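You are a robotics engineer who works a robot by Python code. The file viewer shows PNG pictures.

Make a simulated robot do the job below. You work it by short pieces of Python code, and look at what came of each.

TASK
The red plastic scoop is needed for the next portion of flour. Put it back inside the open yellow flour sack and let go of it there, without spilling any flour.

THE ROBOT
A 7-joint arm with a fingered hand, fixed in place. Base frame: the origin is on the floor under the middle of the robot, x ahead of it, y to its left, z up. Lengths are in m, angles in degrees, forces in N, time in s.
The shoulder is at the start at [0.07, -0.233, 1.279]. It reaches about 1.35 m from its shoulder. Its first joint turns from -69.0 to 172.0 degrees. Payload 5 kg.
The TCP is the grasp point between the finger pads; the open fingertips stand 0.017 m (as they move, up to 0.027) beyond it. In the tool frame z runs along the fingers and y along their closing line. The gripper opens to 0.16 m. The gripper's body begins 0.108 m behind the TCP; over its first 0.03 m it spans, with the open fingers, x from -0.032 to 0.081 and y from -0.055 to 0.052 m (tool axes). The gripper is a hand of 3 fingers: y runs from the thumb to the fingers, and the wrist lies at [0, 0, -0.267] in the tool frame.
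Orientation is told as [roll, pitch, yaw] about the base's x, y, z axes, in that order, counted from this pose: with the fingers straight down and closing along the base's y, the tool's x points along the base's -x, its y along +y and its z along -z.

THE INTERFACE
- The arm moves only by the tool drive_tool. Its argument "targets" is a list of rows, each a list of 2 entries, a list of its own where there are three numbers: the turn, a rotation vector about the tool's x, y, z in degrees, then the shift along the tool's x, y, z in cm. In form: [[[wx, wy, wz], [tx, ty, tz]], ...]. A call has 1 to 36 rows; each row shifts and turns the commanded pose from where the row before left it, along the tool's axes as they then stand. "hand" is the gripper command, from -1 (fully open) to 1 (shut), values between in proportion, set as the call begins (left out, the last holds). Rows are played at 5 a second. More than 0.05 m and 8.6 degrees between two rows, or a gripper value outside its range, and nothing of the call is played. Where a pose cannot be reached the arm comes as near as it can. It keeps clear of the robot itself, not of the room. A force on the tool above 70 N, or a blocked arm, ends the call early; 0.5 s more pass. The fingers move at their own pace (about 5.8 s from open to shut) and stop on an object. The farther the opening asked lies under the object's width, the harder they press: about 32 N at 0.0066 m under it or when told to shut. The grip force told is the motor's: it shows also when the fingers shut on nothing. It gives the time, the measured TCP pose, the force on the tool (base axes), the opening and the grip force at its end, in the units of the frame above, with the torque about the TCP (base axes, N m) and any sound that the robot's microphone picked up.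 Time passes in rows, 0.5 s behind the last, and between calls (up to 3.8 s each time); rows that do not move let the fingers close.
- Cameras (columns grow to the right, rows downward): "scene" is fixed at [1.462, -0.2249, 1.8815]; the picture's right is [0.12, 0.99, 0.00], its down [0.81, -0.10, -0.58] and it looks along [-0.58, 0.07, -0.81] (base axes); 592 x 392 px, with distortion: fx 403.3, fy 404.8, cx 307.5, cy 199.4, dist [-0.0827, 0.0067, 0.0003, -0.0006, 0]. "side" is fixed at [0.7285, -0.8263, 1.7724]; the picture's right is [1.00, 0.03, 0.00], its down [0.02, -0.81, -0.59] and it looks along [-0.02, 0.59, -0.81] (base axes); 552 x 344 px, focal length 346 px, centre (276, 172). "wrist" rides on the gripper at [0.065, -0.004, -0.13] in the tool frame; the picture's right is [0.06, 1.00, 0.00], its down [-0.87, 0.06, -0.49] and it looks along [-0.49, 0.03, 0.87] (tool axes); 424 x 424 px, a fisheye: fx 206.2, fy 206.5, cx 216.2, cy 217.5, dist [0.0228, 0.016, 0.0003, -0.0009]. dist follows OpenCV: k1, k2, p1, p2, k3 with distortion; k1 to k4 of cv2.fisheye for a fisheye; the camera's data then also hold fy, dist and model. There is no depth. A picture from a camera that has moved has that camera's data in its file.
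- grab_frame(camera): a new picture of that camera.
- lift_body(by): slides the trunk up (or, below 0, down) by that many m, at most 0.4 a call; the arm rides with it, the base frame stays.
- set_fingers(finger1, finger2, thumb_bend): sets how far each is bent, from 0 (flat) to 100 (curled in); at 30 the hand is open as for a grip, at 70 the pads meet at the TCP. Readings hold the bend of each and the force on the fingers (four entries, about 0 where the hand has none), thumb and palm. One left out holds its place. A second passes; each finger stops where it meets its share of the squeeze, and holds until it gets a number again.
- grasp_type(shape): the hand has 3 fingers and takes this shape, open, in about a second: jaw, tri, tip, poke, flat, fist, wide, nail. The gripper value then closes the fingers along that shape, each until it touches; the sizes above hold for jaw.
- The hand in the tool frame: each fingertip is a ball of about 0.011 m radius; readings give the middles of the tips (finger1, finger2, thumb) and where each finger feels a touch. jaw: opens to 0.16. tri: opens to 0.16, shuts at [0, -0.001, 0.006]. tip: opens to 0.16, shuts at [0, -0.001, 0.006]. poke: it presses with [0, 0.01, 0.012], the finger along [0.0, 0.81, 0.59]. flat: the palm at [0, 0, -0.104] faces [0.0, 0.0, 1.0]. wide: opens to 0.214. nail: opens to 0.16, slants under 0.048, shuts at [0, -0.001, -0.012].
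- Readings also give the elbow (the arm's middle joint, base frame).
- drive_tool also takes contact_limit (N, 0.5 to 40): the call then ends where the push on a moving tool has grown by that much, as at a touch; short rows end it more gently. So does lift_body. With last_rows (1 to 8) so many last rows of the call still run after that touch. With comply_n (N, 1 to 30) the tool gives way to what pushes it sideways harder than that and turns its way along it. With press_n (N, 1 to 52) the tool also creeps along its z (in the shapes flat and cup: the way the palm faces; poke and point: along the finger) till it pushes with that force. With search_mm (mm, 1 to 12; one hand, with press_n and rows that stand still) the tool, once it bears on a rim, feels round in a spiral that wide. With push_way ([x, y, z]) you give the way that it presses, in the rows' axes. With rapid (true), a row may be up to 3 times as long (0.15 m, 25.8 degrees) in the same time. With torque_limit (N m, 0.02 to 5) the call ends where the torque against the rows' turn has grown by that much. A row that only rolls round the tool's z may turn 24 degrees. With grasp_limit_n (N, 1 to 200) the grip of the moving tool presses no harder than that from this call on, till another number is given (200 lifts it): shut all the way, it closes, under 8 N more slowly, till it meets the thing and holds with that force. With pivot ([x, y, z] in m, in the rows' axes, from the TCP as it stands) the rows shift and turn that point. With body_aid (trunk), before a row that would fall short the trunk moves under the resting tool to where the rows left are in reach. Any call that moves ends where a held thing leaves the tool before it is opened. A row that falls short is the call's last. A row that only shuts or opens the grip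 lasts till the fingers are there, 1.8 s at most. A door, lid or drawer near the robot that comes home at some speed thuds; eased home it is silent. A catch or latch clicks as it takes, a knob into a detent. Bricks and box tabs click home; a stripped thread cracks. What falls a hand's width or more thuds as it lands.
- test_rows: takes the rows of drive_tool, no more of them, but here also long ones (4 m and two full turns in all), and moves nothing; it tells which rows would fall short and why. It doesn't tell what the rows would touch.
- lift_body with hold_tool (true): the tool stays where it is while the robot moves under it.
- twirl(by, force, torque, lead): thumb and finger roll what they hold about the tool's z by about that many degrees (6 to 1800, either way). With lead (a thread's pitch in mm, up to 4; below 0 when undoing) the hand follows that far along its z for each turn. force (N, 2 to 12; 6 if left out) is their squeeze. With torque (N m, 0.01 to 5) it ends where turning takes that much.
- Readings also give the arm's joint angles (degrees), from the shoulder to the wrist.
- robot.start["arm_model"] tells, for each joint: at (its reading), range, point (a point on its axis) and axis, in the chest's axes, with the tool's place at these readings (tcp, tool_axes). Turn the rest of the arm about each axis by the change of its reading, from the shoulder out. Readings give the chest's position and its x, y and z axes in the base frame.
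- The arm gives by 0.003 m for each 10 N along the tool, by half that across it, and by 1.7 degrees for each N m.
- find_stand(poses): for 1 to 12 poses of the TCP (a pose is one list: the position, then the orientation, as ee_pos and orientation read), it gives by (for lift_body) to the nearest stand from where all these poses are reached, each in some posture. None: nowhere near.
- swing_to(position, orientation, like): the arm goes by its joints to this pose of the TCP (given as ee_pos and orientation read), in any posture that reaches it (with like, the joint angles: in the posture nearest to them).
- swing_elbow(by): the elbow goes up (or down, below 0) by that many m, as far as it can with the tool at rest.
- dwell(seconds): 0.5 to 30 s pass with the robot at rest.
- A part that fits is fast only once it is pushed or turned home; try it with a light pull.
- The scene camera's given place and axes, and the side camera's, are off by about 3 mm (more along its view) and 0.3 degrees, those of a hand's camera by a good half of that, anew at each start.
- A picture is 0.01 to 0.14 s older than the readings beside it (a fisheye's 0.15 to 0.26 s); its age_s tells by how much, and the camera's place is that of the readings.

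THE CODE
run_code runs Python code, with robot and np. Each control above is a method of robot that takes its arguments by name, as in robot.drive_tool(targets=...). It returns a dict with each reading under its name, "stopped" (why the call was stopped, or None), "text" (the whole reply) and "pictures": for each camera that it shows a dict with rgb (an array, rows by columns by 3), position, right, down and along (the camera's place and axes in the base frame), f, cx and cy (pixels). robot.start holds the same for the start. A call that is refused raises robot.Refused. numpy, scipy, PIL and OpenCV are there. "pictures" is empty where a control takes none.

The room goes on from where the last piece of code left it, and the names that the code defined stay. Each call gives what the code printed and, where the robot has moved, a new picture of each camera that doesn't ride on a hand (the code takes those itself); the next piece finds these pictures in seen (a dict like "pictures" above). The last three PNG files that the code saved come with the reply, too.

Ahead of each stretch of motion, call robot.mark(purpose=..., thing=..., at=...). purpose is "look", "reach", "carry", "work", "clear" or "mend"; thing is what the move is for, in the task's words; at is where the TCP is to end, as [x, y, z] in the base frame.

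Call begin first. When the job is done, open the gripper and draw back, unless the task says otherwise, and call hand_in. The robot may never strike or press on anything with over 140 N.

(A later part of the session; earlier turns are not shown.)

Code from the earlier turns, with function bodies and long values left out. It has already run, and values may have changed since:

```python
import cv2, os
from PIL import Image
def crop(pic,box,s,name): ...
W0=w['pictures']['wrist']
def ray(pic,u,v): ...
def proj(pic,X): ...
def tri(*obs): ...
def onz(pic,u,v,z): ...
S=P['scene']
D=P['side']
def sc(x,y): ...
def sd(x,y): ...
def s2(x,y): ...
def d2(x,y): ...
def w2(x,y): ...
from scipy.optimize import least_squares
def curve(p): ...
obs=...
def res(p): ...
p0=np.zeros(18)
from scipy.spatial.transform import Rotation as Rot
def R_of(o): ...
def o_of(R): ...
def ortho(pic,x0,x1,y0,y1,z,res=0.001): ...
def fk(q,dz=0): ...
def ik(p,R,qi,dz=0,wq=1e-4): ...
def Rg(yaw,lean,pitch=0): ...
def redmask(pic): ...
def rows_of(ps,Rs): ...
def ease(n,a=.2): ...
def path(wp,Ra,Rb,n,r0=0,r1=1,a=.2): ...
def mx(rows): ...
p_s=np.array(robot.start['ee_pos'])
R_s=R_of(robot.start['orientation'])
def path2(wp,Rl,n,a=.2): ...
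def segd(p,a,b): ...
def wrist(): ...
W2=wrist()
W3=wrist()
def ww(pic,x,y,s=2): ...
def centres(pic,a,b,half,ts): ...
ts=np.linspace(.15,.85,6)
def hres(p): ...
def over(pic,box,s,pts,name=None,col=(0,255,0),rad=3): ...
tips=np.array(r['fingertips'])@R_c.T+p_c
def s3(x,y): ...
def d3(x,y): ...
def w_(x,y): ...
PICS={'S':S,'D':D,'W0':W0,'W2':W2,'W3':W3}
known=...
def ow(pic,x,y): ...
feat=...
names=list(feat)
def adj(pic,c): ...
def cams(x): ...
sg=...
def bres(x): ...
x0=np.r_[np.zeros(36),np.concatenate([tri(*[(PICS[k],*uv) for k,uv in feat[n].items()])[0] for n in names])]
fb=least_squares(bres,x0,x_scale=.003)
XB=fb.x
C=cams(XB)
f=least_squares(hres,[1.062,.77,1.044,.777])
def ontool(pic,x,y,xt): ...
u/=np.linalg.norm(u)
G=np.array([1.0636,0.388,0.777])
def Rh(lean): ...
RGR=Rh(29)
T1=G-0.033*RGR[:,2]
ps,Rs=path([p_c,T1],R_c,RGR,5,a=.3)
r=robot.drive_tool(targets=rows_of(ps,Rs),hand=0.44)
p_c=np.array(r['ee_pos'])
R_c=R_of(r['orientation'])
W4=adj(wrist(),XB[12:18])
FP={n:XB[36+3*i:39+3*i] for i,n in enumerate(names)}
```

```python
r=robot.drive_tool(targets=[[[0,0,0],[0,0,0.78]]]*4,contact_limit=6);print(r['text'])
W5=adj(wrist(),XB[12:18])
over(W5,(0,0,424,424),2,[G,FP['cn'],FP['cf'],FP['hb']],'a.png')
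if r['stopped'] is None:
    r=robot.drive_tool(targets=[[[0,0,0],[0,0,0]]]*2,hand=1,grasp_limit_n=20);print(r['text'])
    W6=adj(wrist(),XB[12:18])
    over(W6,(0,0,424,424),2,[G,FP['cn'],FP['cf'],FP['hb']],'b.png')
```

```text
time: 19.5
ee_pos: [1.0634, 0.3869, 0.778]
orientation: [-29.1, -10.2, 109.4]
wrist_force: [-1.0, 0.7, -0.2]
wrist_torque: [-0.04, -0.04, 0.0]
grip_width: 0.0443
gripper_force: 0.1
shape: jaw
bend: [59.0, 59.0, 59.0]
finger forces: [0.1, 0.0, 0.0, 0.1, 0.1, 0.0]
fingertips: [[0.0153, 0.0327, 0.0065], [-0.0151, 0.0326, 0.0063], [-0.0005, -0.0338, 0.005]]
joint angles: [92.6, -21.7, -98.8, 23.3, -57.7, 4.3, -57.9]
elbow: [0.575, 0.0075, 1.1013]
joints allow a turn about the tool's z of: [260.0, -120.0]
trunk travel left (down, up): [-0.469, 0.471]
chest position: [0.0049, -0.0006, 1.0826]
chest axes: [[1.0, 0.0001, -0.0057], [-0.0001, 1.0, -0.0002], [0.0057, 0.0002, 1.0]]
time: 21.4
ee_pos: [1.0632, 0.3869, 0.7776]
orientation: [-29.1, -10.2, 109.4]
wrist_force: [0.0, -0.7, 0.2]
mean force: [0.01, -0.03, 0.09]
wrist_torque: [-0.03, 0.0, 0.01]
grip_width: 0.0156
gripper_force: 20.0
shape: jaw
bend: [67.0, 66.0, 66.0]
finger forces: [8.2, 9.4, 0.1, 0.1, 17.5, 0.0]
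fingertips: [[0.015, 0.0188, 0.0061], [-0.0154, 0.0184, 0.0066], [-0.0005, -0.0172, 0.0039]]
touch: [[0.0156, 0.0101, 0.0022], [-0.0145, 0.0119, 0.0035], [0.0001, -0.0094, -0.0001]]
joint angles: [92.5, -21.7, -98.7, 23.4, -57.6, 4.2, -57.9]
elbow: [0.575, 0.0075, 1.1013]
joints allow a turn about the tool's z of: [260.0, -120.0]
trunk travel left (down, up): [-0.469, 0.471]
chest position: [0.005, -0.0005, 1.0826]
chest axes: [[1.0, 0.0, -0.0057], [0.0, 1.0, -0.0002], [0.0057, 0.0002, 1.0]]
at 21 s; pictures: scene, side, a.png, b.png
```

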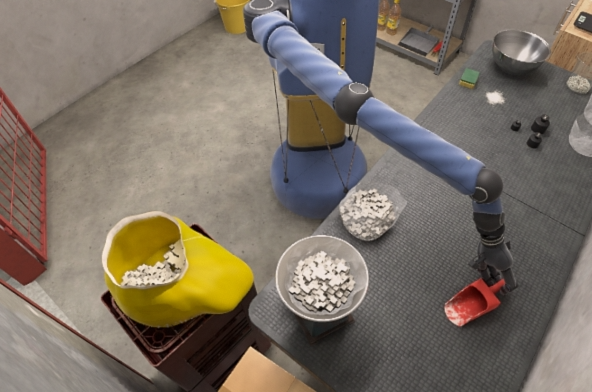

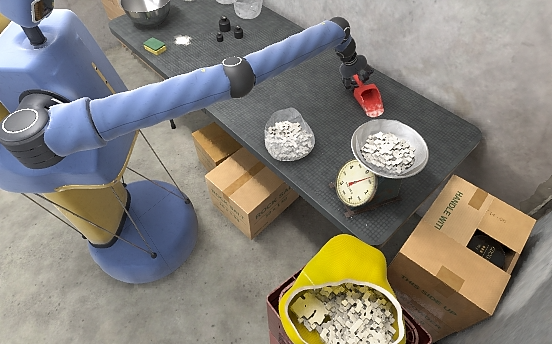

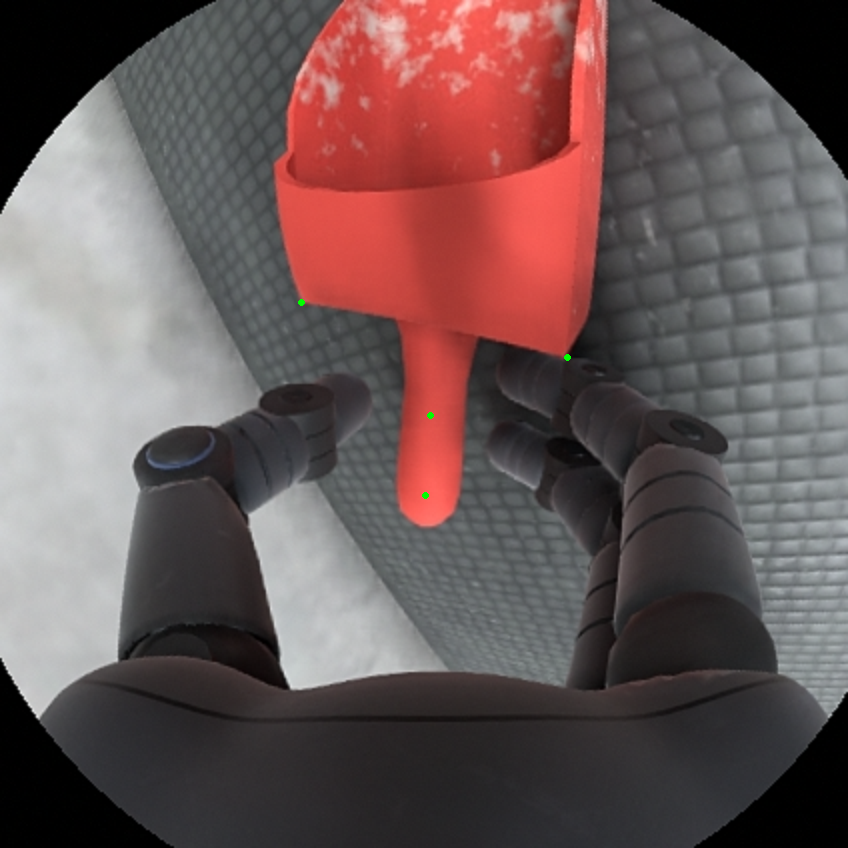

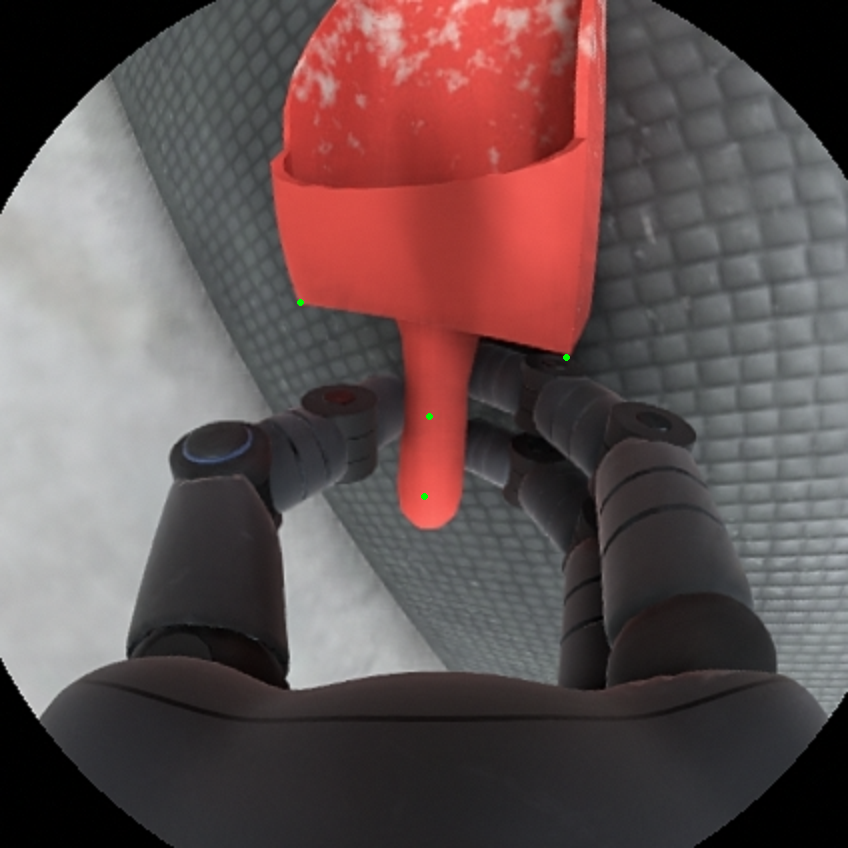

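```python
p_g=np.array(r['ee_pos']);R_g=R_of(r['orientation'])
robot.mark(purpose="carry",thing="red plastic scoop",at=[0.94,-0.59,0.84])
r=robot.lift_body(by=0.25);print(r['text'])
W7=adj(wrist(),XB[12:18])
p_c=np.array(r['ee_pos']);R_c=R_of(r['orientation'])
def totool(X): return (np.array(X)-p_g)@R_g
KT=totool([G,FP['cn'],FP['cf'],FP['hb']])
over(W7,(0,0,424,424),2,KT@R_c.T+p_c,'a.png')
```

```text
time: 25.3
ee_pos: [1.0647, 0.3865, 1.0275]
orientation: [-29.1, -10.3, 109.5]
wrist_force: [-0.2, -0.4, 0.0]
wrist_torque: [0.03, -0.01, -0.03]
grip_width: 0.0157
gripper_force: 20.2
shape: jaw
bend: [67.0, 66.0, 66.0]
finger forces: [8.4, 9.4, 0.0, 0.0, 17.7, 0.0]
fingertips: [[0.015, 0.0188, 0.0061], [-0.0154, 0.0184, 0.0066], [-0.0005, -0.0172, 0.0039]]
touch: [[0.0159, 0.0103, 0.0024], [-0.0151, 0.0119, 0.0029], [0.0001, -0.009, 0.001]]
joint angles: [92.7, -21.4, -98.4, 23.9, -57.8, 3.9, -57.8]
elbow: [0.5781, 0.0087, 1.3476]
trunk travel left (down, up): [-0.719, 0.221]
chest position: [0.0071, 0.0005, 1.3299]
chest axes: [[1.0, 0.0, -0.0058], [0.0, 1.0, -0.0003], [0.0058, 0.0003, 1.0]]
at 25 s; pictures: scene, side, a.png
```

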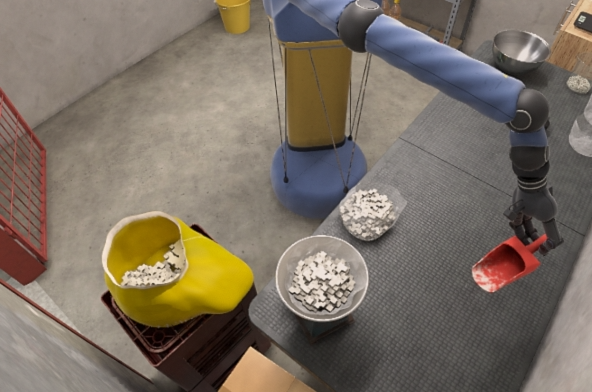

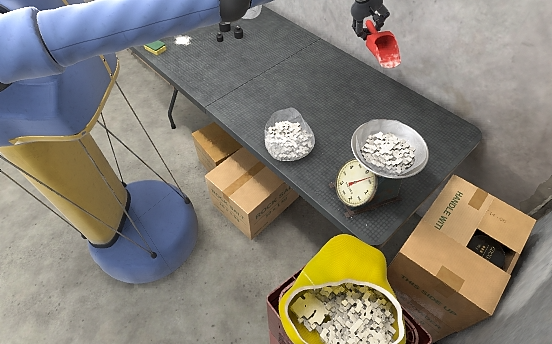

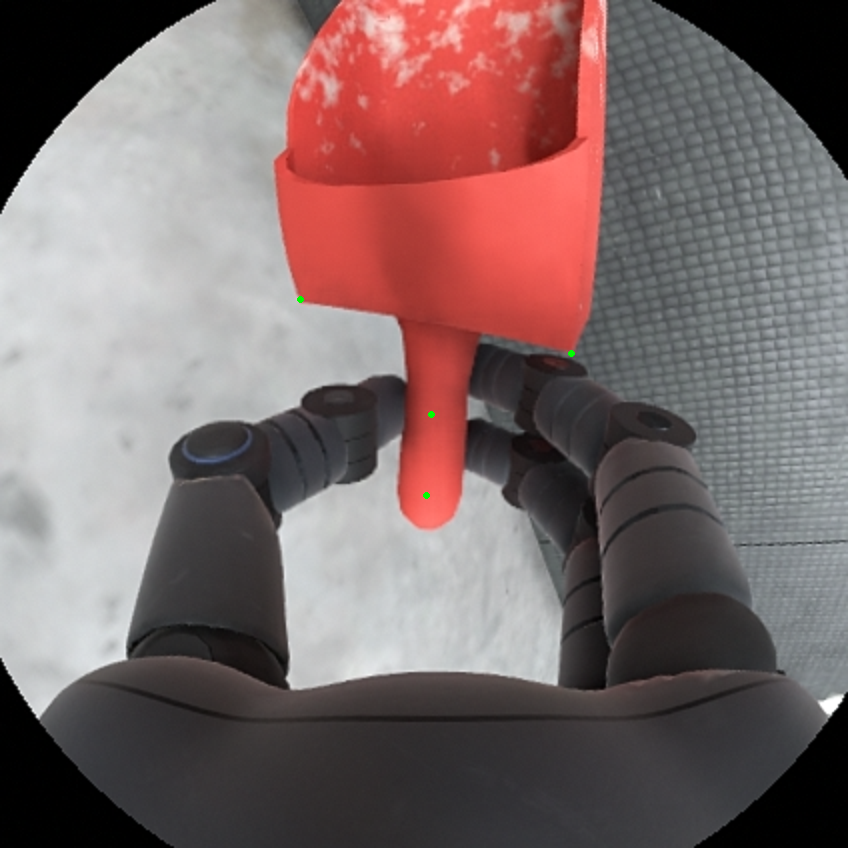

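```python
obs=[(C['S'],obs[0][1]),(C['D'],obs[1][1]),(C['W0'],obs[2][1])]
f=least_squares(res,p0,x_scale=.01);RP=f.x
RIM=curve(f.x);print(f.x.round(3),np.abs(f.fun).max());print(RIM[::45].round(3))
def t3(**k):
    m={'S':s2,'D':d2,'W0':w2};return tri(*[(C[a],*m[a](*b)[1:]) for a,b in k.items()])
print('gap in flour',t3(S=(410,360),D=(330,472)),'slit',t3(S=(428,297),D=(263,455)))
print('bulge',t3(S=(812,410),D=(415,55),W0=(775,400)),t3(S=(715,575),D=(618,160),W0=(650,550)))
rows_=[]
for z in (0.74,0.77,0.80):
    ims=[]
    for k in ('S','D','W0'):
        im=ortho(C[k],.7,1.06,-.76,-.44,z,.0007).copy()
        for x in np.arange(.75,1.06,.05): cv2.line(im,(int((x-.7)/.0007),0),(int((x-.7)/.0007),1000),(0,0,255),1)
        for y in np.arange(-.75,-.44,.05): cv2.line(im,(0,int((-.44-y)/.0007)),(1000,int((-.44-y)/.0007)),(0,0,255),1)
        cv2.polylines(im,[np.c_[(RIM[:,0]-.7)/.0007,(-.44-RIM[:,1])/.0007].astype(np.int32)],True,(255,0,0),1)
        ims.append(im)
    rows_.append(np.hstack(ims))
Image.fromarray(np.vstack(rows_)).save('c.png')
```

```text
[ 0.884 -0.615  0.113  0.018  0.    -0.004  0.002 -0.    -0.004 -0.
  0.001  0.902  0.019 -0.052  0.011  0.002  0.006  0.002] 3.037799944083473
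[[ 1.01  -0.615  0.939]
 [ 0.998 -0.568  0.914]
 [ 0.967 -0.532  0.879]
 [ 0.925 -0.516  0.849]
 [ 0.884 -0.521  0.837]
 [ 0.849 -0.531  0.842]
 [ 0.806 -0.537  0.855]
 [ 0.761 -0.564  0.871]
 [ 0.75  -0.615  0.888]
 [ 0.773 -0.661  0.91 ]
 [ 0.806 -0.693  0.931]
 [ 0.845 -0.709  0.943]
 [ 0.884 -0.711  0.945]
 [ 0.923 -0.708  0.944]
 [ 0.966 -0.697  0.945]
 [ 0.999 -0.663  0.947]]
gap in flour (array([ 0.8615, -0.5903,  0.7522]), [0.0022, 0.0022]) slit (array([ 0.8225, -0.5818,  0.757 ]), [0.0043, 0.0043])
bulge (array([ 0.9289, -0.3393,  0.7619]), [0.0008, 0.0015, 0.0009]) (array([ 1.0398, -0.4074,  0.7868]), [0.0128, 0.0099, 0.0047])
at 25 s; pictures: c.png
```

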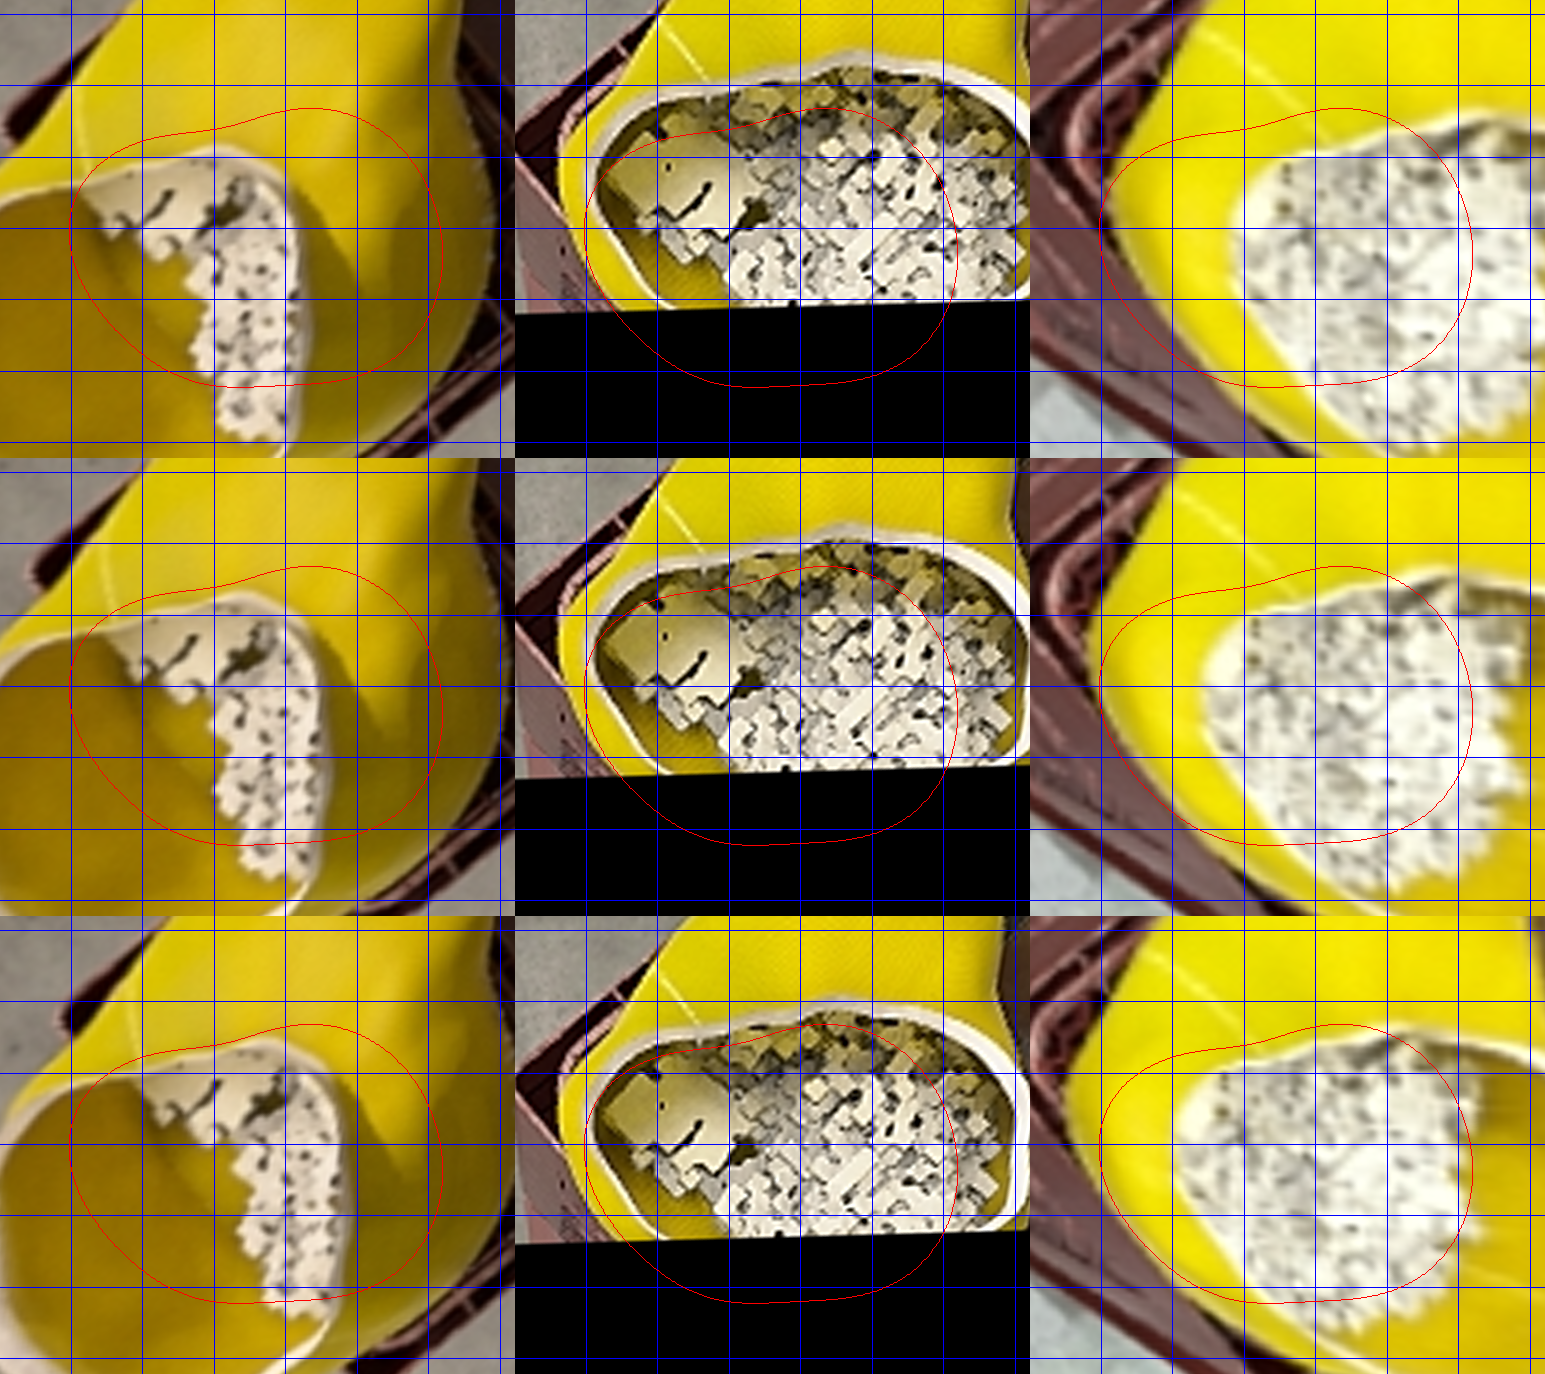

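```python
nose0=np.array([0.33,-0.944,0]);lat0=np.array([0.944,0.33,0]);B0=np.array([1.0753,0.348,0.735])
pts=[]
for a in np.linspace(0,.14,15):
    wd=.044 if a<.115 else (.038 if a<.125 else (.028 if a<.135 else .012))
    ht=np.interp(a,[0,.04,.08,.12,.14],[.055,.058,.05,.02,.004])
    for b in np.linspace(-wd,wd,7): pts.append(B0+a*nose0+b*lat0)
    for sgn in (-1,1):
        for c in np.linspace(0,ht,5): pts.append(B0+a*nose0+sgn*wd*lat0+[0,0,c])
for t in np.linspace(-.04,.048,9):
    for an in np.linspace(0,2*np.pi,8,endpoint=False): pts.append(G+t*u+(.012 if t<.04 else .005)*(np.cos(an)*lat0+np.sin(an)*np.array([0,0,1])))
SC=totool(np.array(pts))
hp=[]
for z,y in [(.017,.04),(0,.05),(-.025,.062),(-.045,.075),(-.065,.075),(-.09,.065),(-.11,.058),(-.14,.058),(-.17,.055)]:
    for x in (-.03,0,.03):
        for sgn in (-1,1): hp.append([x,sgn*y,z])
for x in (.05,.085):
    for y in (-.025,.02):
        for z in (-.115,-.15): hp.append([x,y,z])
HP=np.array(hp)
from scipy.spatial import cKDTree
WALL=np.vstack([RIM]+[RIM[(RIM[:,1]<-.58)&(RIM[:,2]-d>.76)]-[0,0,d] for d in np.arange(.01,.19,.01)])
KD=cKDTree(WALL)
def Rplace(head,tilt,roll=0):
    dy=head-np.degrees(np.arctan2(nose0[1],nose0[0]))
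    n=np.array([np.cos(np.radians(head)),np.sin(np.radians(head)),0])
    return Rot.from_rotvec(np.cross([0,0,1],n)*np.radians(tilt)).as_matrix()@Rot.from_rotvec(n*np.radians(roll)).as_matrix()@Rot.from_euler('z',dy,degrees=True).as_matrix()@R_g
for head in (-160,-170,-180,-190):
  for tilt in (15,25):
    R=Rplace(head,tilt);z=.757-(SC@R.T)[:,2].min();best=None
    for x in np.arange(.91,.98,.005):
      for y in np.arange(-.65,-.57,.005):
        A=np.vstack([SC,HP])@R.T+[x,y,z]
        c=min(KD.query(A+[0,0,dz])[0].min() for dz in np.arange(0,.2,.02))
        if best is None or c>best[0]: best=(c,x,y,z)
    print(head,tilt,np.round(best,3),R[:,2].round(2))
```

```text
-160 15 [ 0.008  0.935 -0.57   0.845] [ 0.52 -0.33 -0.79]
-160 25 [ 0.017  0.935 -0.6    0.872] [ 0.64 -0.28 -0.71]
-170 15 [ 0.008  0.925 -0.59   0.845] [ 0.45 -0.41 -0.79]
-170 25 [ 0.02   0.925 -0.6    0.872] [ 0.58 -0.39 -0.71]
-180 15 [ 0.009  0.93  -0.62   0.845] [ 0.37 -0.49 -0.79]
-180 25 [ 0.019  0.93  -0.62   0.872] [ 0.5  -0.49 -0.71]
-190 15 [ 0.012  0.935 -0.64   0.845] [ 0.28 -0.54 -0.79]
-190 25 [ 0.018  0.92  -0.625  0.872] [ 0.41 -0.57 -0.71]
at 25 s; pictures: none, as the robot has not moved
```

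```python
RH=Rplace(-184,30)
NOSE=totool(B0+.138*nose0)
HOV=np.array([0.805,-0.603,0.935])-RH@NOSE;print(HOV,o_of(RH))
Rmid=Rplace(-125,6)
ps,Rs=path2([p_c,[0.85,-0.13,1.10],HOV],[R_c,Rmid,RH],32)
rows=rows_of(ps,Rs);print(mx(rows))
cl=[];ck=[]
for p,R in zip(ps,Rs):
    A=np.vstack([SC,HP])@R.T+p
    cl.append(np.hypot(np.maximum(0,np.hypot(A[:,0]-1.056,A[:,1]+.15)-.12),np.maximum(0,A[:,2]-.985)).min());ck.append(KD.query(A)[0].min())
print('scale clearance',min(cl),'sack',min(ck))
dn=[[[0,0,0],[float(a) for a in RH.T@[0,0,-4.5]]]]*4
print(robot.test_rows(targets=rows+dn)['text'])
```

```text
[ 0.93804909 -0.61372173  1.06125086] [-29.18613869 -40.19990265  -3.83044518]
(np.float64(5.577877022244472), np.float64(4.319761945604801))
scale clearance 0.0622334922119221 sack 0.051822528138518155
every row is in reach
fingertips at the last pose, as now bent (base frame): [[0.933, -0.599, 0.859], [0.956, -0.601, 0.879], [0.93, -0.629, 0.883]]
at 25 s; pictures: scene, side
```

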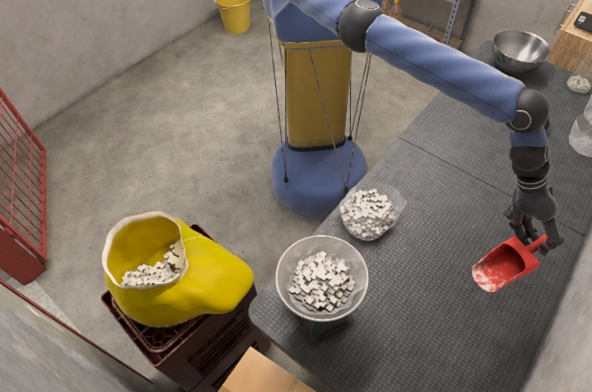

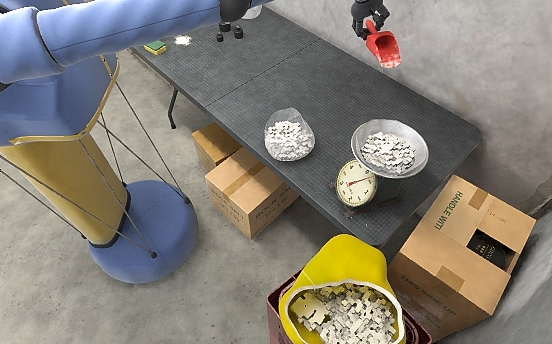

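```python
robot.mark(purpose="carry",thing="red plastic scoop",at=[0.945,-0.61,0.87])
r=robot.drive_tool(targets=rows);print(r['text'])
p_c=np.array(r['ee_pos']);R_c=R_of(r['orientation'])
W8=adj(wrist(),XB[12:18])
def fixed():
    return adj(robot.grab_frame(camera='scene')['pictures']['scene'],XB[:6]),adj(robot.grab_frame(camera='side')['pictures']['side'],XB[6:12])
S8,D8=fixed()
over(W8,(0,0,424,424),2,np.vstack([KT@R_c.T+p_c,RIM[::15]]),'a.png')
over(S8,(70,180,270,345),5,SC[::3]@R_c.T+p_c,'b.png',rad=2)
```

```text
time: 32.8
ee_pos: [0.9356, -0.6127, 1.0586]
orientation: [-29.1, -40.4, -3.9]
wrist_force: [0.5, -0.7, -1.3]
wrist_torque: [-0.01, -0.03, -0.02]
grip_width: 0.0153
gripper_force: 20.0
shape: jaw
bend: [67.0, 66.0, 67.0]
finger forces: [8.9, 9.2, 0.0, 0.1, 17.3, 0.0]
fingertips: [[0.015, 0.0188, 0.0061], [-0.0154, 0.0184, 0.0066], [-0.0005, -0.0172, 0.0039]]
touch: [[0.0164, 0.0106, 0.0022], [-0.0162, 0.0113, 0.0031], [0.0004, -0.009, 0.0011]]
joint angles: [112.4, 53.0, -124.3, 94.2, -67.1, -36.3, 52.4]
elbow: [0.4124, -0.6623, 1.4492]
joints allow a turn about the tool's z of: [130.0, -230.0]
trunk travel left (down, up): [-0.719, 0.221]
chest position: [0.0054, -0.0076, 1.3289]
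chest axes: [[1.0, 0.0, -0.0046], [0.0, 1.0, 0.0052], [0.0046, -0.0052, 1.0]]
at 33 s; pictures: scene, side, a.png, b.png
```

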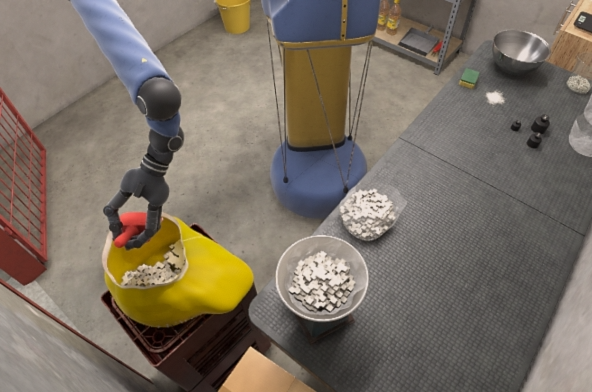

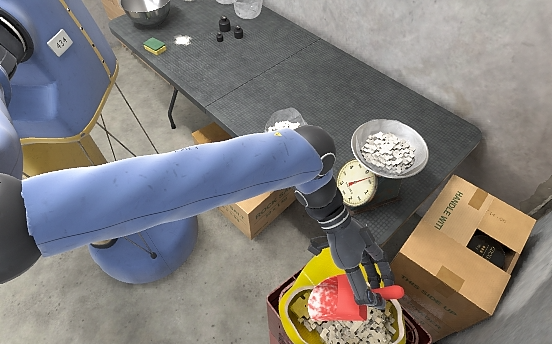

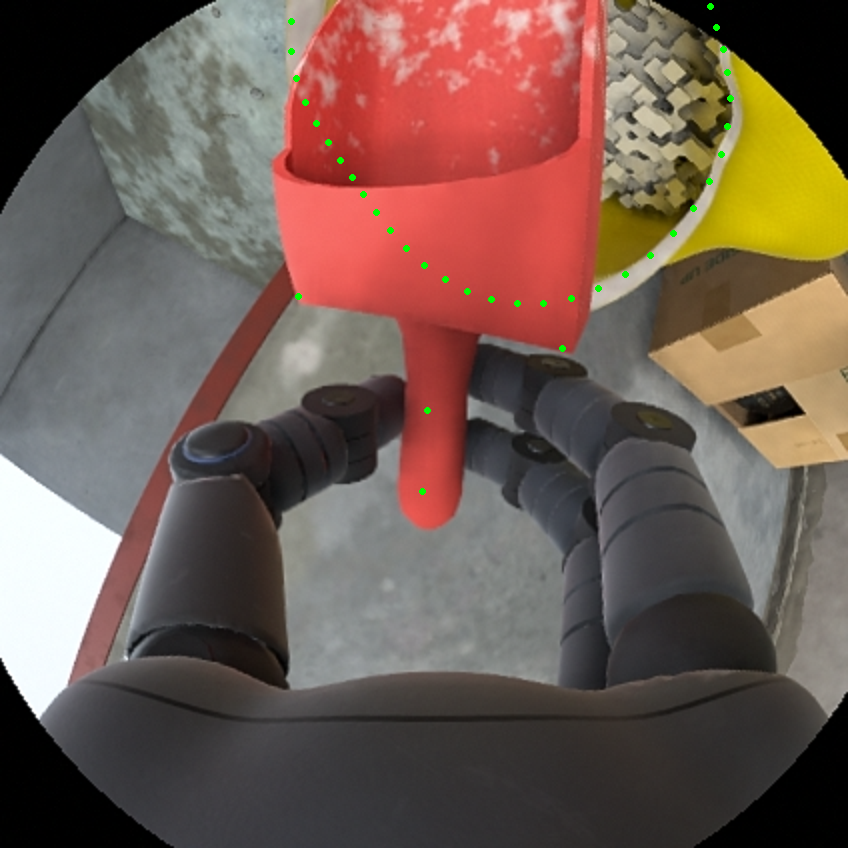

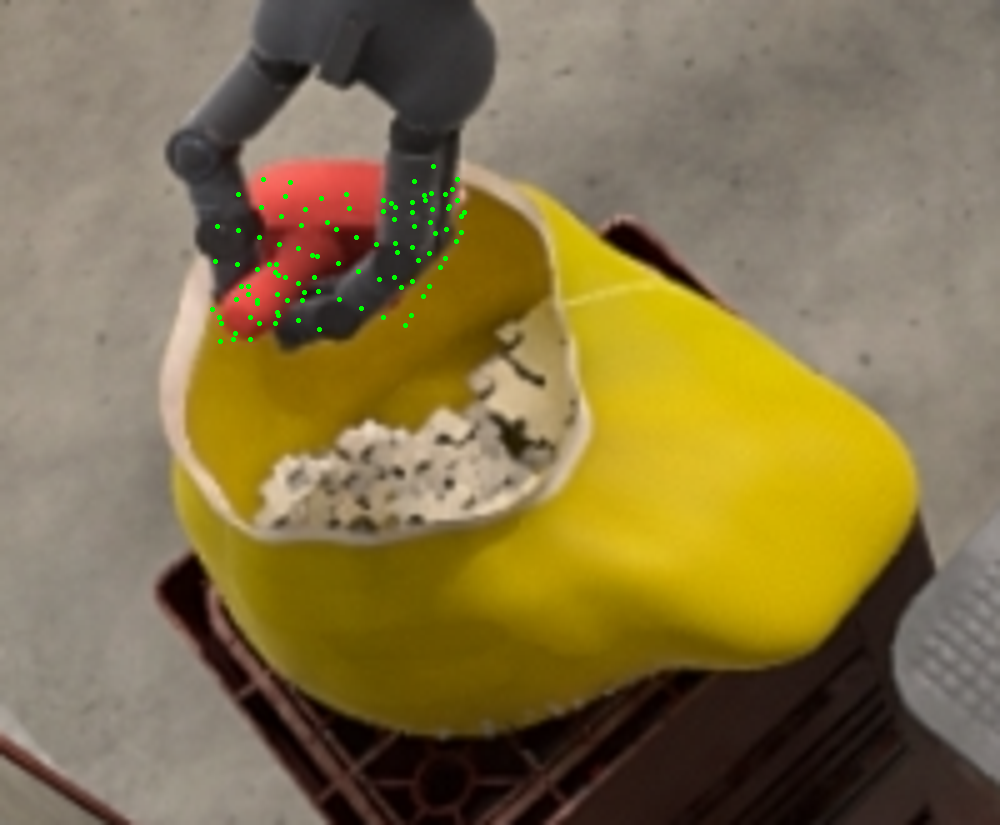

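```python
def ncc(a,b,x,y,z,hw=.025):
    A=[cv2.cvtColor(ortho(p,x-hw,x+hw,y-hw,y+hw,z,.0015),cv2.COLOR_RGB2GRAY).astype(float) for p in (a,b)]
    A=[cv2.GaussianBlur(i,(0,0),1.2)-cv2.GaussianBlur(i,(0,0),8) for i in A]
    return np.corrcoef(A[0].ravel(),A[1].ravel())[0,1]
zs=np.arange(.735,.85,.003)
for nm,a,b,xy in [('D-W8',C['D'],W8,[(.9,-.555),(.94,-.555),(.98,-.555),(.92,-.575),(.96,-.575)]),('D-W0',C['D'],C['W0'],[(.88,-.6),(.92,-.6),(.96,-.6),(.93,-.615)]),('D-S',C['D'],C['S'],[(.82,-.58),(.86,-.59),(.89,-.6),(.89,-.62)])]:
    for x,y in xy:
        v=np.array([ncc(a,b,x,y,z) for z in zs]);print(nm,x,y,zs[np.nanargmax(v)].round(3),np.nanmax(v).round(2))
over(D8,(260,224,440,344),5,SC[::2]@R_c.T+p_c,'b.png',rad=2)
Image.fromarray(np.vstack([np.hstack([ortho(p,.8,1.08,-.66,-.48,z,.0006) for p in (C['D'],W8)]) for z in (.77,.79,.81)])).save('c.png')
```

```text
D-W8 0.9 -0.555 0.768 0.34
D-W8 0.94 -0.555 0.771 0.46
D-W8 0.98 -0.555 0.786 0.33
D-W8 0.92 -0.575 0.774 0.36
D-W8 0.96 -0.575 0.783 0.27
D-W0 0.88 -0.6 0.777 0.4
D-W0 0.92 -0.6 0.786 0.34
D-W0 0.96 -0.6 0.84 0.31
D-W0 0.93 -0.615 0.789 0.41
D-S 0.82 -0.58 0.798 0.08
D-S 0.86 -0.59 0.78 0.23
D-S 0.89 -0.6 0.735 0.24
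D-S 0.89 -0.62 0.786 0.25
at 33 s; pictures: b.png, c.png
```

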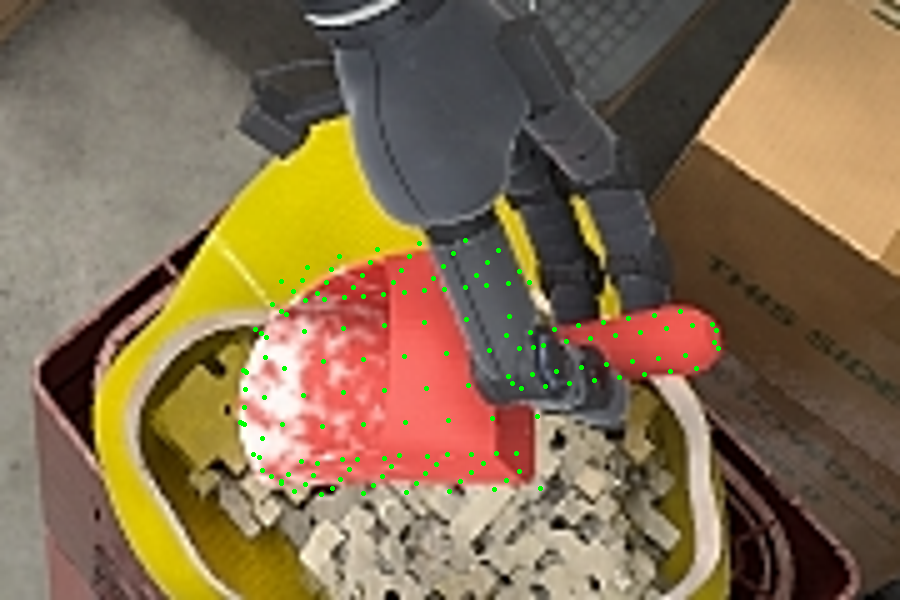

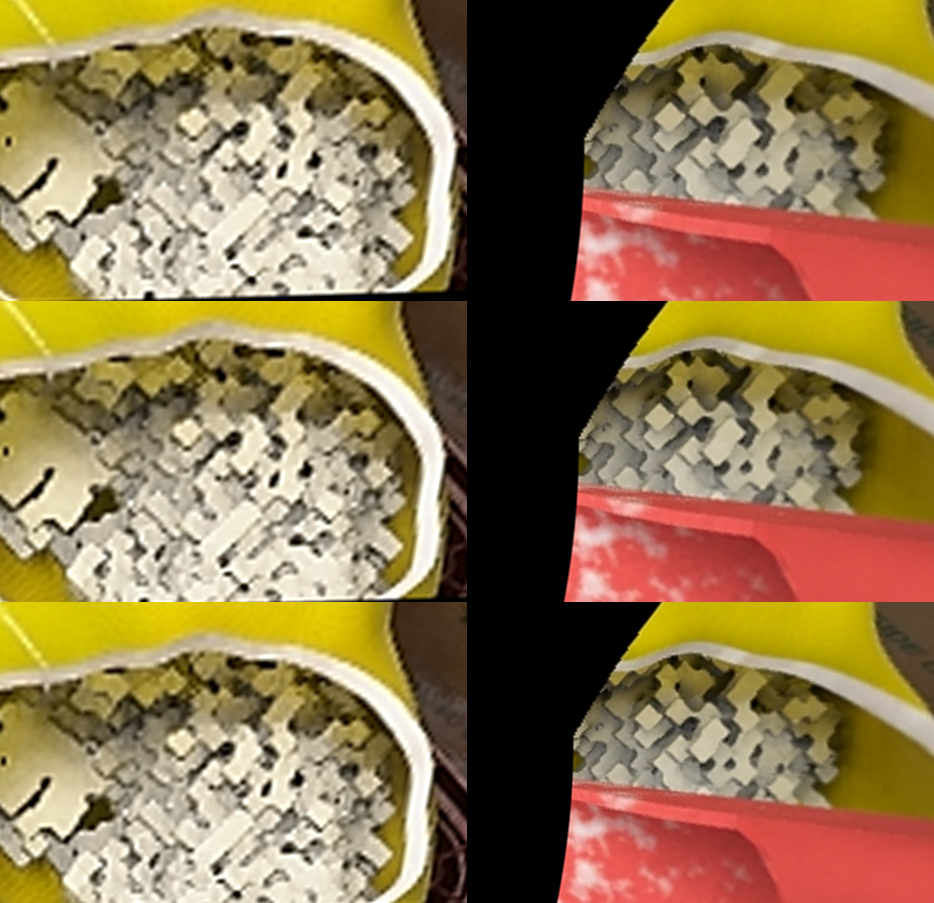

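```python
for n,a in [('f dist out',(587,368,.028)),('f mid out',(696,436,.03)),('f prox out',(735,520,.018)),('f base out',(776,660,.018)),('t mid out',(170,462,.016)),('t base out',(128,650,.003)),('t dist out',(302,405,.013))]:
    print(n,ontool(W8,*a).round(4))
hp=[]
zz=np.linspace(.012,-.2,24)
yf=np.interp(-zz,[-.012,0,.025,.065,.11,.2],[.036,.044,.054,.062,.056,.05]);yt=np.interp(-zz,[-.012,0,.025,.055,.11,.2],[.036,.044,.056,.072,.058,.05])
for z,a,b in zip(zz,yf,yt):
    hp+=[[-.028,a-.007,z],[-.018,a,z],[0,a,z],[.018,a,z],[.028,a-.007,z],[-.015,-b,z],[.015,-b,z]]
for x in (.05,.085):
    for y in (-.025,.02):
        for z in (-.115,-.15): hp.append([x,y,z])
HP=np.array(hp);ALL=np.vstack([SC,HP])
# wall leans in toward the floor on the near right side
low=RIM[(RIM[:,1]<-.58)&(RIM[:,0]<.86)]
WALL=np.vstack([RIM]+[np.c_[low[:,:2]+t**2*np.array([.02,.015]),low[:,2]+t*(.75-low[:,2])] for t in np.linspace(0,1,15)]+[RIM[(RIM[:,1]<-.58)&(RIM[:,0]>.86)]+[d*.1,-d*.05,-d] for d in np.arange(.01,.15,.01)])
KD=cKDTree(WALL)
for head in (-186,-194,-202):
  for tilt,roll in ((18,0),(18,-8),(18,8)):
    R=Rplace(head,tilt,roll);z=.757-(SC@R.T)[:,2].min();best=None
    for x in np.arange(.92,.98,.004):
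      for y in np.arange(-.67,-.6,.004):
        c=KD.query(ALL@R.T+[x,y,z])[0].min()
        if best is None or c>best[0]: best=(c,x,y,z)
    print(head,tilt,roll,np.round(best,3),R[:,2].round(2),(R@NOSE+best[1:]).round(3))
```

```text
f dist out [ 0.028   0.0456 -0.0228]
f mid out [ 0.03    0.0565 -0.0659]
f prox out [ 0.018   0.0645 -0.0799]
f base out [ 0.018   0.0516 -0.1127]
t mid out [ 0.016  -0.0586 -0.0658]
t base out [ 0.003  -0.0513 -0.1052]
t dist out [ 0.013  -0.0373 -0.028 ]
-186 18 0 [ 0.012  0.952 -0.63   0.853] [ 0.36 -0.53 -0.77] [ 0.796 -0.612  0.758]
-186 18 -8 [ 0.018  0.952 -0.626  0.854] [ 0.39 -0.4  -0.83] [ 0.797 -0.602  0.759]
-186 18 8 [ 0.007  0.944 -0.622  0.855] [ 0.33 -0.64 -0.7 ] [ 0.788 -0.61   0.759]
-194 18 0 [ 0.014  0.94  -0.63   0.853] [ 0.28 -0.57 -0.77] [ 0.788 -0.591  0.758]
-194 18 -8 [ 0.02   0.948 -0.638  0.854] [ 0.33 -0.46 -0.83] [ 0.797 -0.593  0.759]
-194 18 8 [ 0.01   0.948 -0.642  0.855] [ 0.23 -0.68 -0.7 ] [ 0.795 -0.608  0.759]
-202 18 0 [ 0.018  0.94  -0.646  0.853] [ 0.2  -0.61 -0.77] [ 0.795 -0.586  0.758]
-202 18 -8 [ 0.024  0.94  -0.642  0.854] [ 0.27 -0.5  -0.83] [ 0.797 -0.576  0.759]
-202 18 8 [ 0.012  0.936 -0.646  0.855] [ 0.14 -0.7  -0.7 ] [ 0.789 -0.591  0.759]
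at 33 s; pictures: none, as the robot has not moved
```

```python
RF=Rplace(-200,18,-4);PF=np.array([0.943,-0.643,0.853])
PA=PF+[0,0,0.025]
best=None
for hd in (-186,-190,-194):
 for tl in (26,30):
  for x in (0.93,0.935,0.94,0.945):
   for y in (-0.62,-0.626,-0.632,-0.638):
    ps,Rs=path2([p_c,[x,y,0.96],PA],[R_c,Rplace(hd,tl,-2),RF],14)
    c=[KD.query(ALL@R.T+p)[0].min() for p,R in zip(ps,Rs)]
    sc_=min(c)+.2*np.mean(c)
    if best is None or sc_>best[0]: best=(sc_,hd,tl,x,y,np.round(c,3),ps,Rs)
print(best[:6])
rows=rows_of(*best[6:]);print(mx(rows))
dn=[[[0,0,0],[float(a) for a in RF.T@[0,0,-0.3]]]]*14
print(robot.test_rows(targets=rows+dn)['text'])
```

```text
(np.float64(0.02647633935462642), -186, 30, 0.945, -0.62, array([0.051, 0.05 , 0.047, 0.044, 0.041, 0.042, 0.037, 0.031, 0.029,
       0.025, 0.021, 0.021, 0.021, 0.02 , 0.02 ]))
(np.float64(3.8292341638719547), np.float64(1.6539188741219757))
every row is in reach
fingertips at the last pose, as now bent (base frame): [[0.939, -0.627, 0.818], [0.964, -0.637, 0.832], [0.934, -0.658, 0.84]]
at 33 s; pictures: scene, side
```

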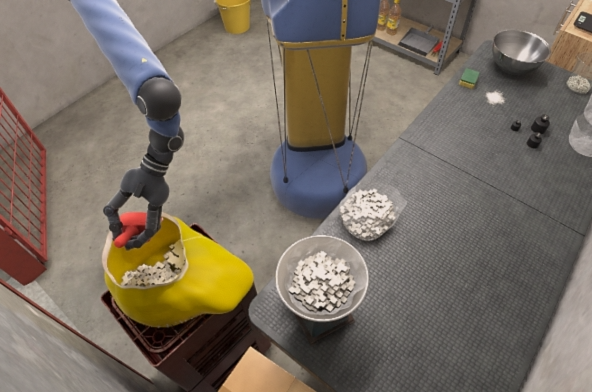

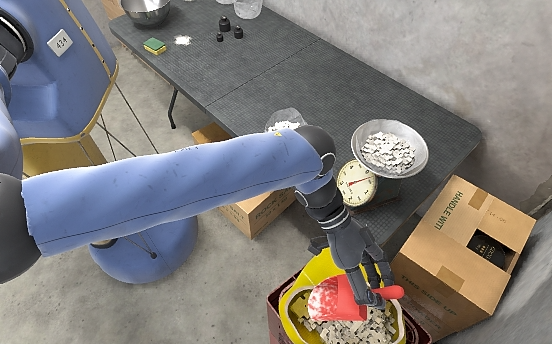

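```python
robot.mark(purpose="carry",thing="red plastic scoop",at=[float(a) for a in PF])
r=robot.drive_tool(targets=rows);print(r['text'],PA,o_of(RF))
p_c=np.array(r['ee_pos']);R_c=R_of(r['orientation'])
W9=adj(wrist(),XB[12:18]);S9,D9=fixed()
over(W9,(0,0,424,424),2,np.vstack([KT@R_c.T+p_c]),'a.png')
crop(S9,(70,180,270,345),5,'b.png');crop(D9,(260,224,440,344),5,'c.png')
```

```text
time: 35.9
ee_pos: [0.9408, -0.642, 0.8799]
orientation: [-24.9, -28.1, -20.6]
wrist_force: [-0.3, 0.0, -0.6]
wrist_torque: [-0.03, -0.02, -0.03]
grip_width: 0.0149
gripper_force: 19.8
shape: jaw
bend: [67.0, 66.0, 67.0]
finger forces: [8.4, 9.0, 0.0, 0.0, 16.0, 0.0]
fingertips: [[0.015, 0.0188, 0.0061], [-0.0154, 0.0184, 0.0066], [-0.0001, -0.0179, 0.0052]]
touch: [[0.0164, 0.01, 0.0028], [-0.0143, 0.0107, 0.0034], [-0.0002, -0.009, 0.0019]]
joint angles: [95.9, 44.7, -119.9, 73.2, -69.5, -25.9, 57.2]
elbow: [0.4908, -0.6057, 1.3546]
joints allow a turn about the tool's z of: [120.0, -240.0]
trunk travel left (down, up): [-0.719, 0.221]
chest position: [0.0064, -0.0078, 1.3276]
chest axes: [[1.0, 0.0, -0.0052], [0.0001, 1.0, 0.0052], [0.0052, -0.0052, 1.0]] [ 0.943 -0.643  0.878] [-24.82979031 -28.18302621 -20.65640804]
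at 37 s; pictures: scene, side, a.png, b.png, c.png
```

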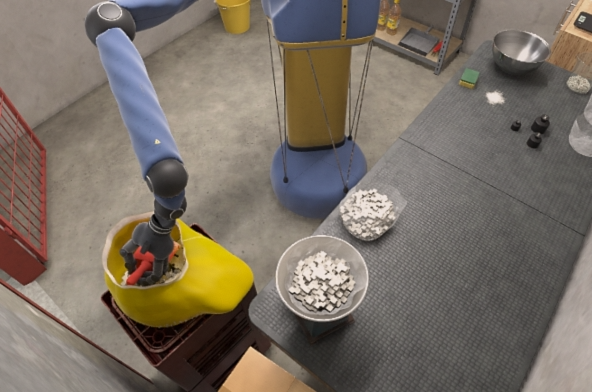

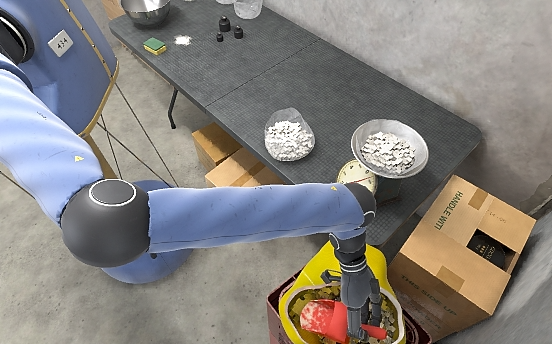

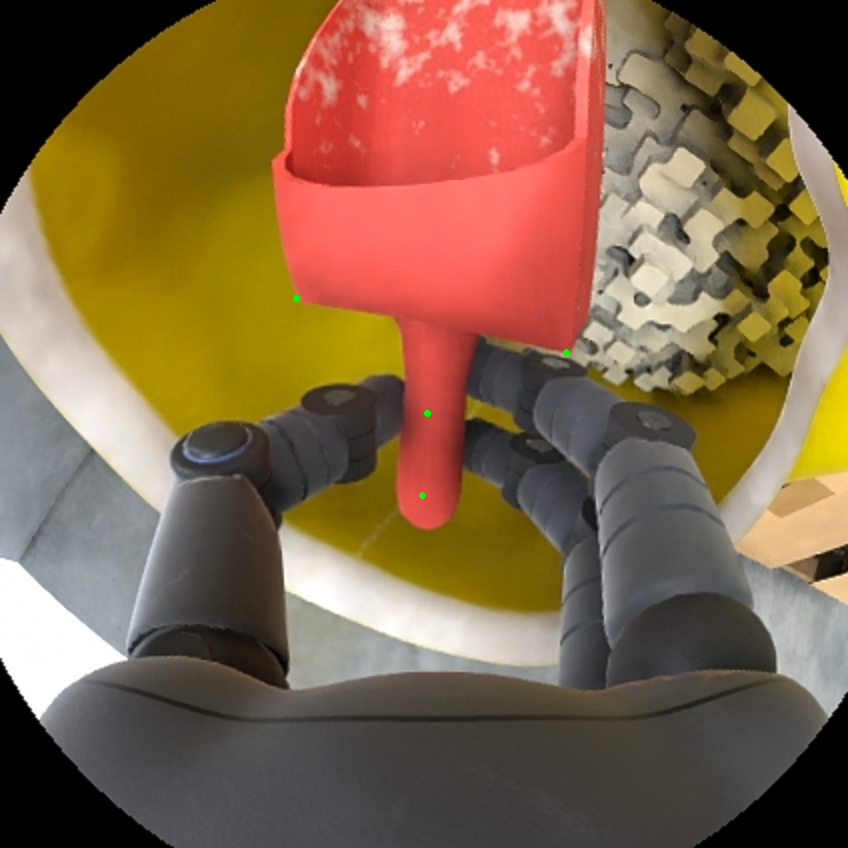

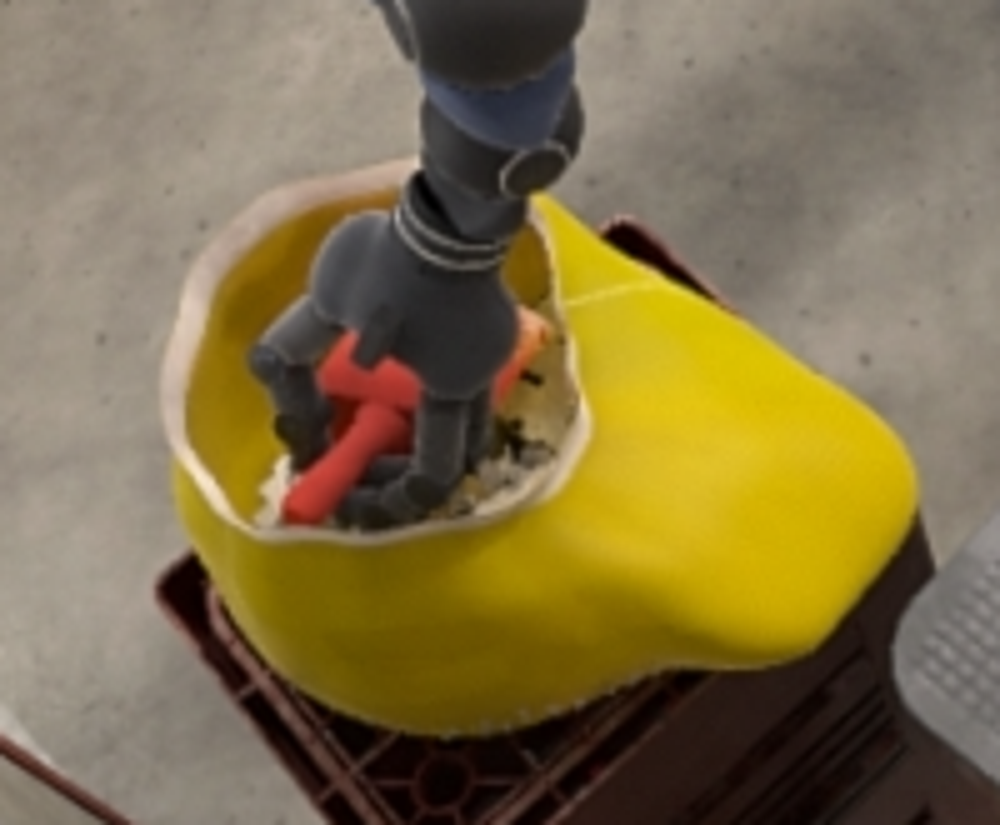

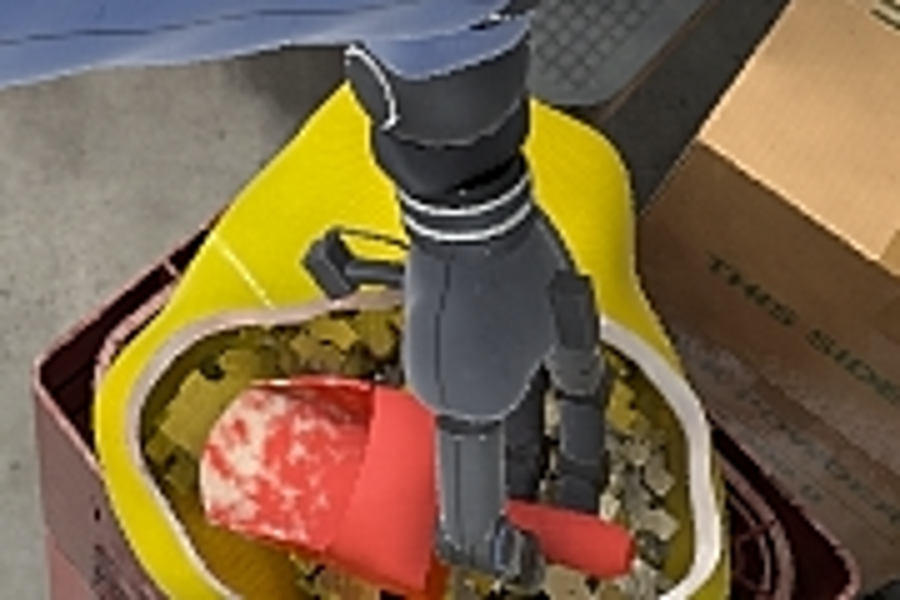

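```python
ps,Rs=path([p_c,p_c+[0.003,0,-0.045]],R_c,Rplace(-200,16,-3),15,a=.05)
r=robot.drive_tool(targets=rows_of(ps,Rs),contact_limit=2.0);print(r['text'])
p_c=np.array(r['ee_pos']);R_c=R_of(r['orientation'])
print('nose',R_c@NOSE+p_c,'heel',R_c@totool(B0)+p_c,'clear',KD.query(HP@R_c.T+p_c)[0].min())
W10=adj(wrist(),XB[12:18]);S9,D9=fixed()
over(W10,(0,0,424,424),2,np.vstack([KT@R_c.T+p_c]),'a.png')
crop(S9,(70,180,270,345),5,'b.png');crop(D9,(260,224,440,344),5,'c.png')
```

```text
time: 40.0
ee_pos: [0.9441, -0.6426, 0.8342]
orientation: [-25.7, -25.9, -20.7]
wrist_force: [-0.3, 0.6, -0.3]
wrist_torque: [0.01, 0.05, 0.03]
grip_width: 0.0149
gripper_force: 19.8
shape: jaw
bend: [67.0, 66.0, 67.0]
finger forces: [7.9, 9.2, 0.1, 0.0, 16.4, 0.0]
fingertips: [[0.015, 0.0173, 0.0047], [-0.0154, 0.0184, 0.0066], [-0.0001, -0.0179, 0.0052]]
touch: [[0.0146, 0.0096, 0.0016], [-0.0155, 0.0113, 0.0026], [0.0003, -0.0097, 0.0023]]
joint angles: [92.0, 42.3, -119.6, 68.2, -68.2, -24.5, 55.4]
elbow: [0.5057, -0.5887, 1.3231]
joints allow a turn about the tool's z of: [130.0, -230.0]
trunk travel left (down, up): [-0.719, 0.221]
chest position: [0.0066, -0.0075, 1.3276]
chest axes: [[1.0, 0.0, -0.0053], [0.0, 1.0, 0.005], [0.0053, -0.005, 1.0]]
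nose [ 0.79475261 -0.58356709  0.74494325] heel [ 0.9194202  -0.62946391  0.78230848] clear 0.015497896389173304
at 42 s; pictures: scene, side, a.png, b.png, c.png
```

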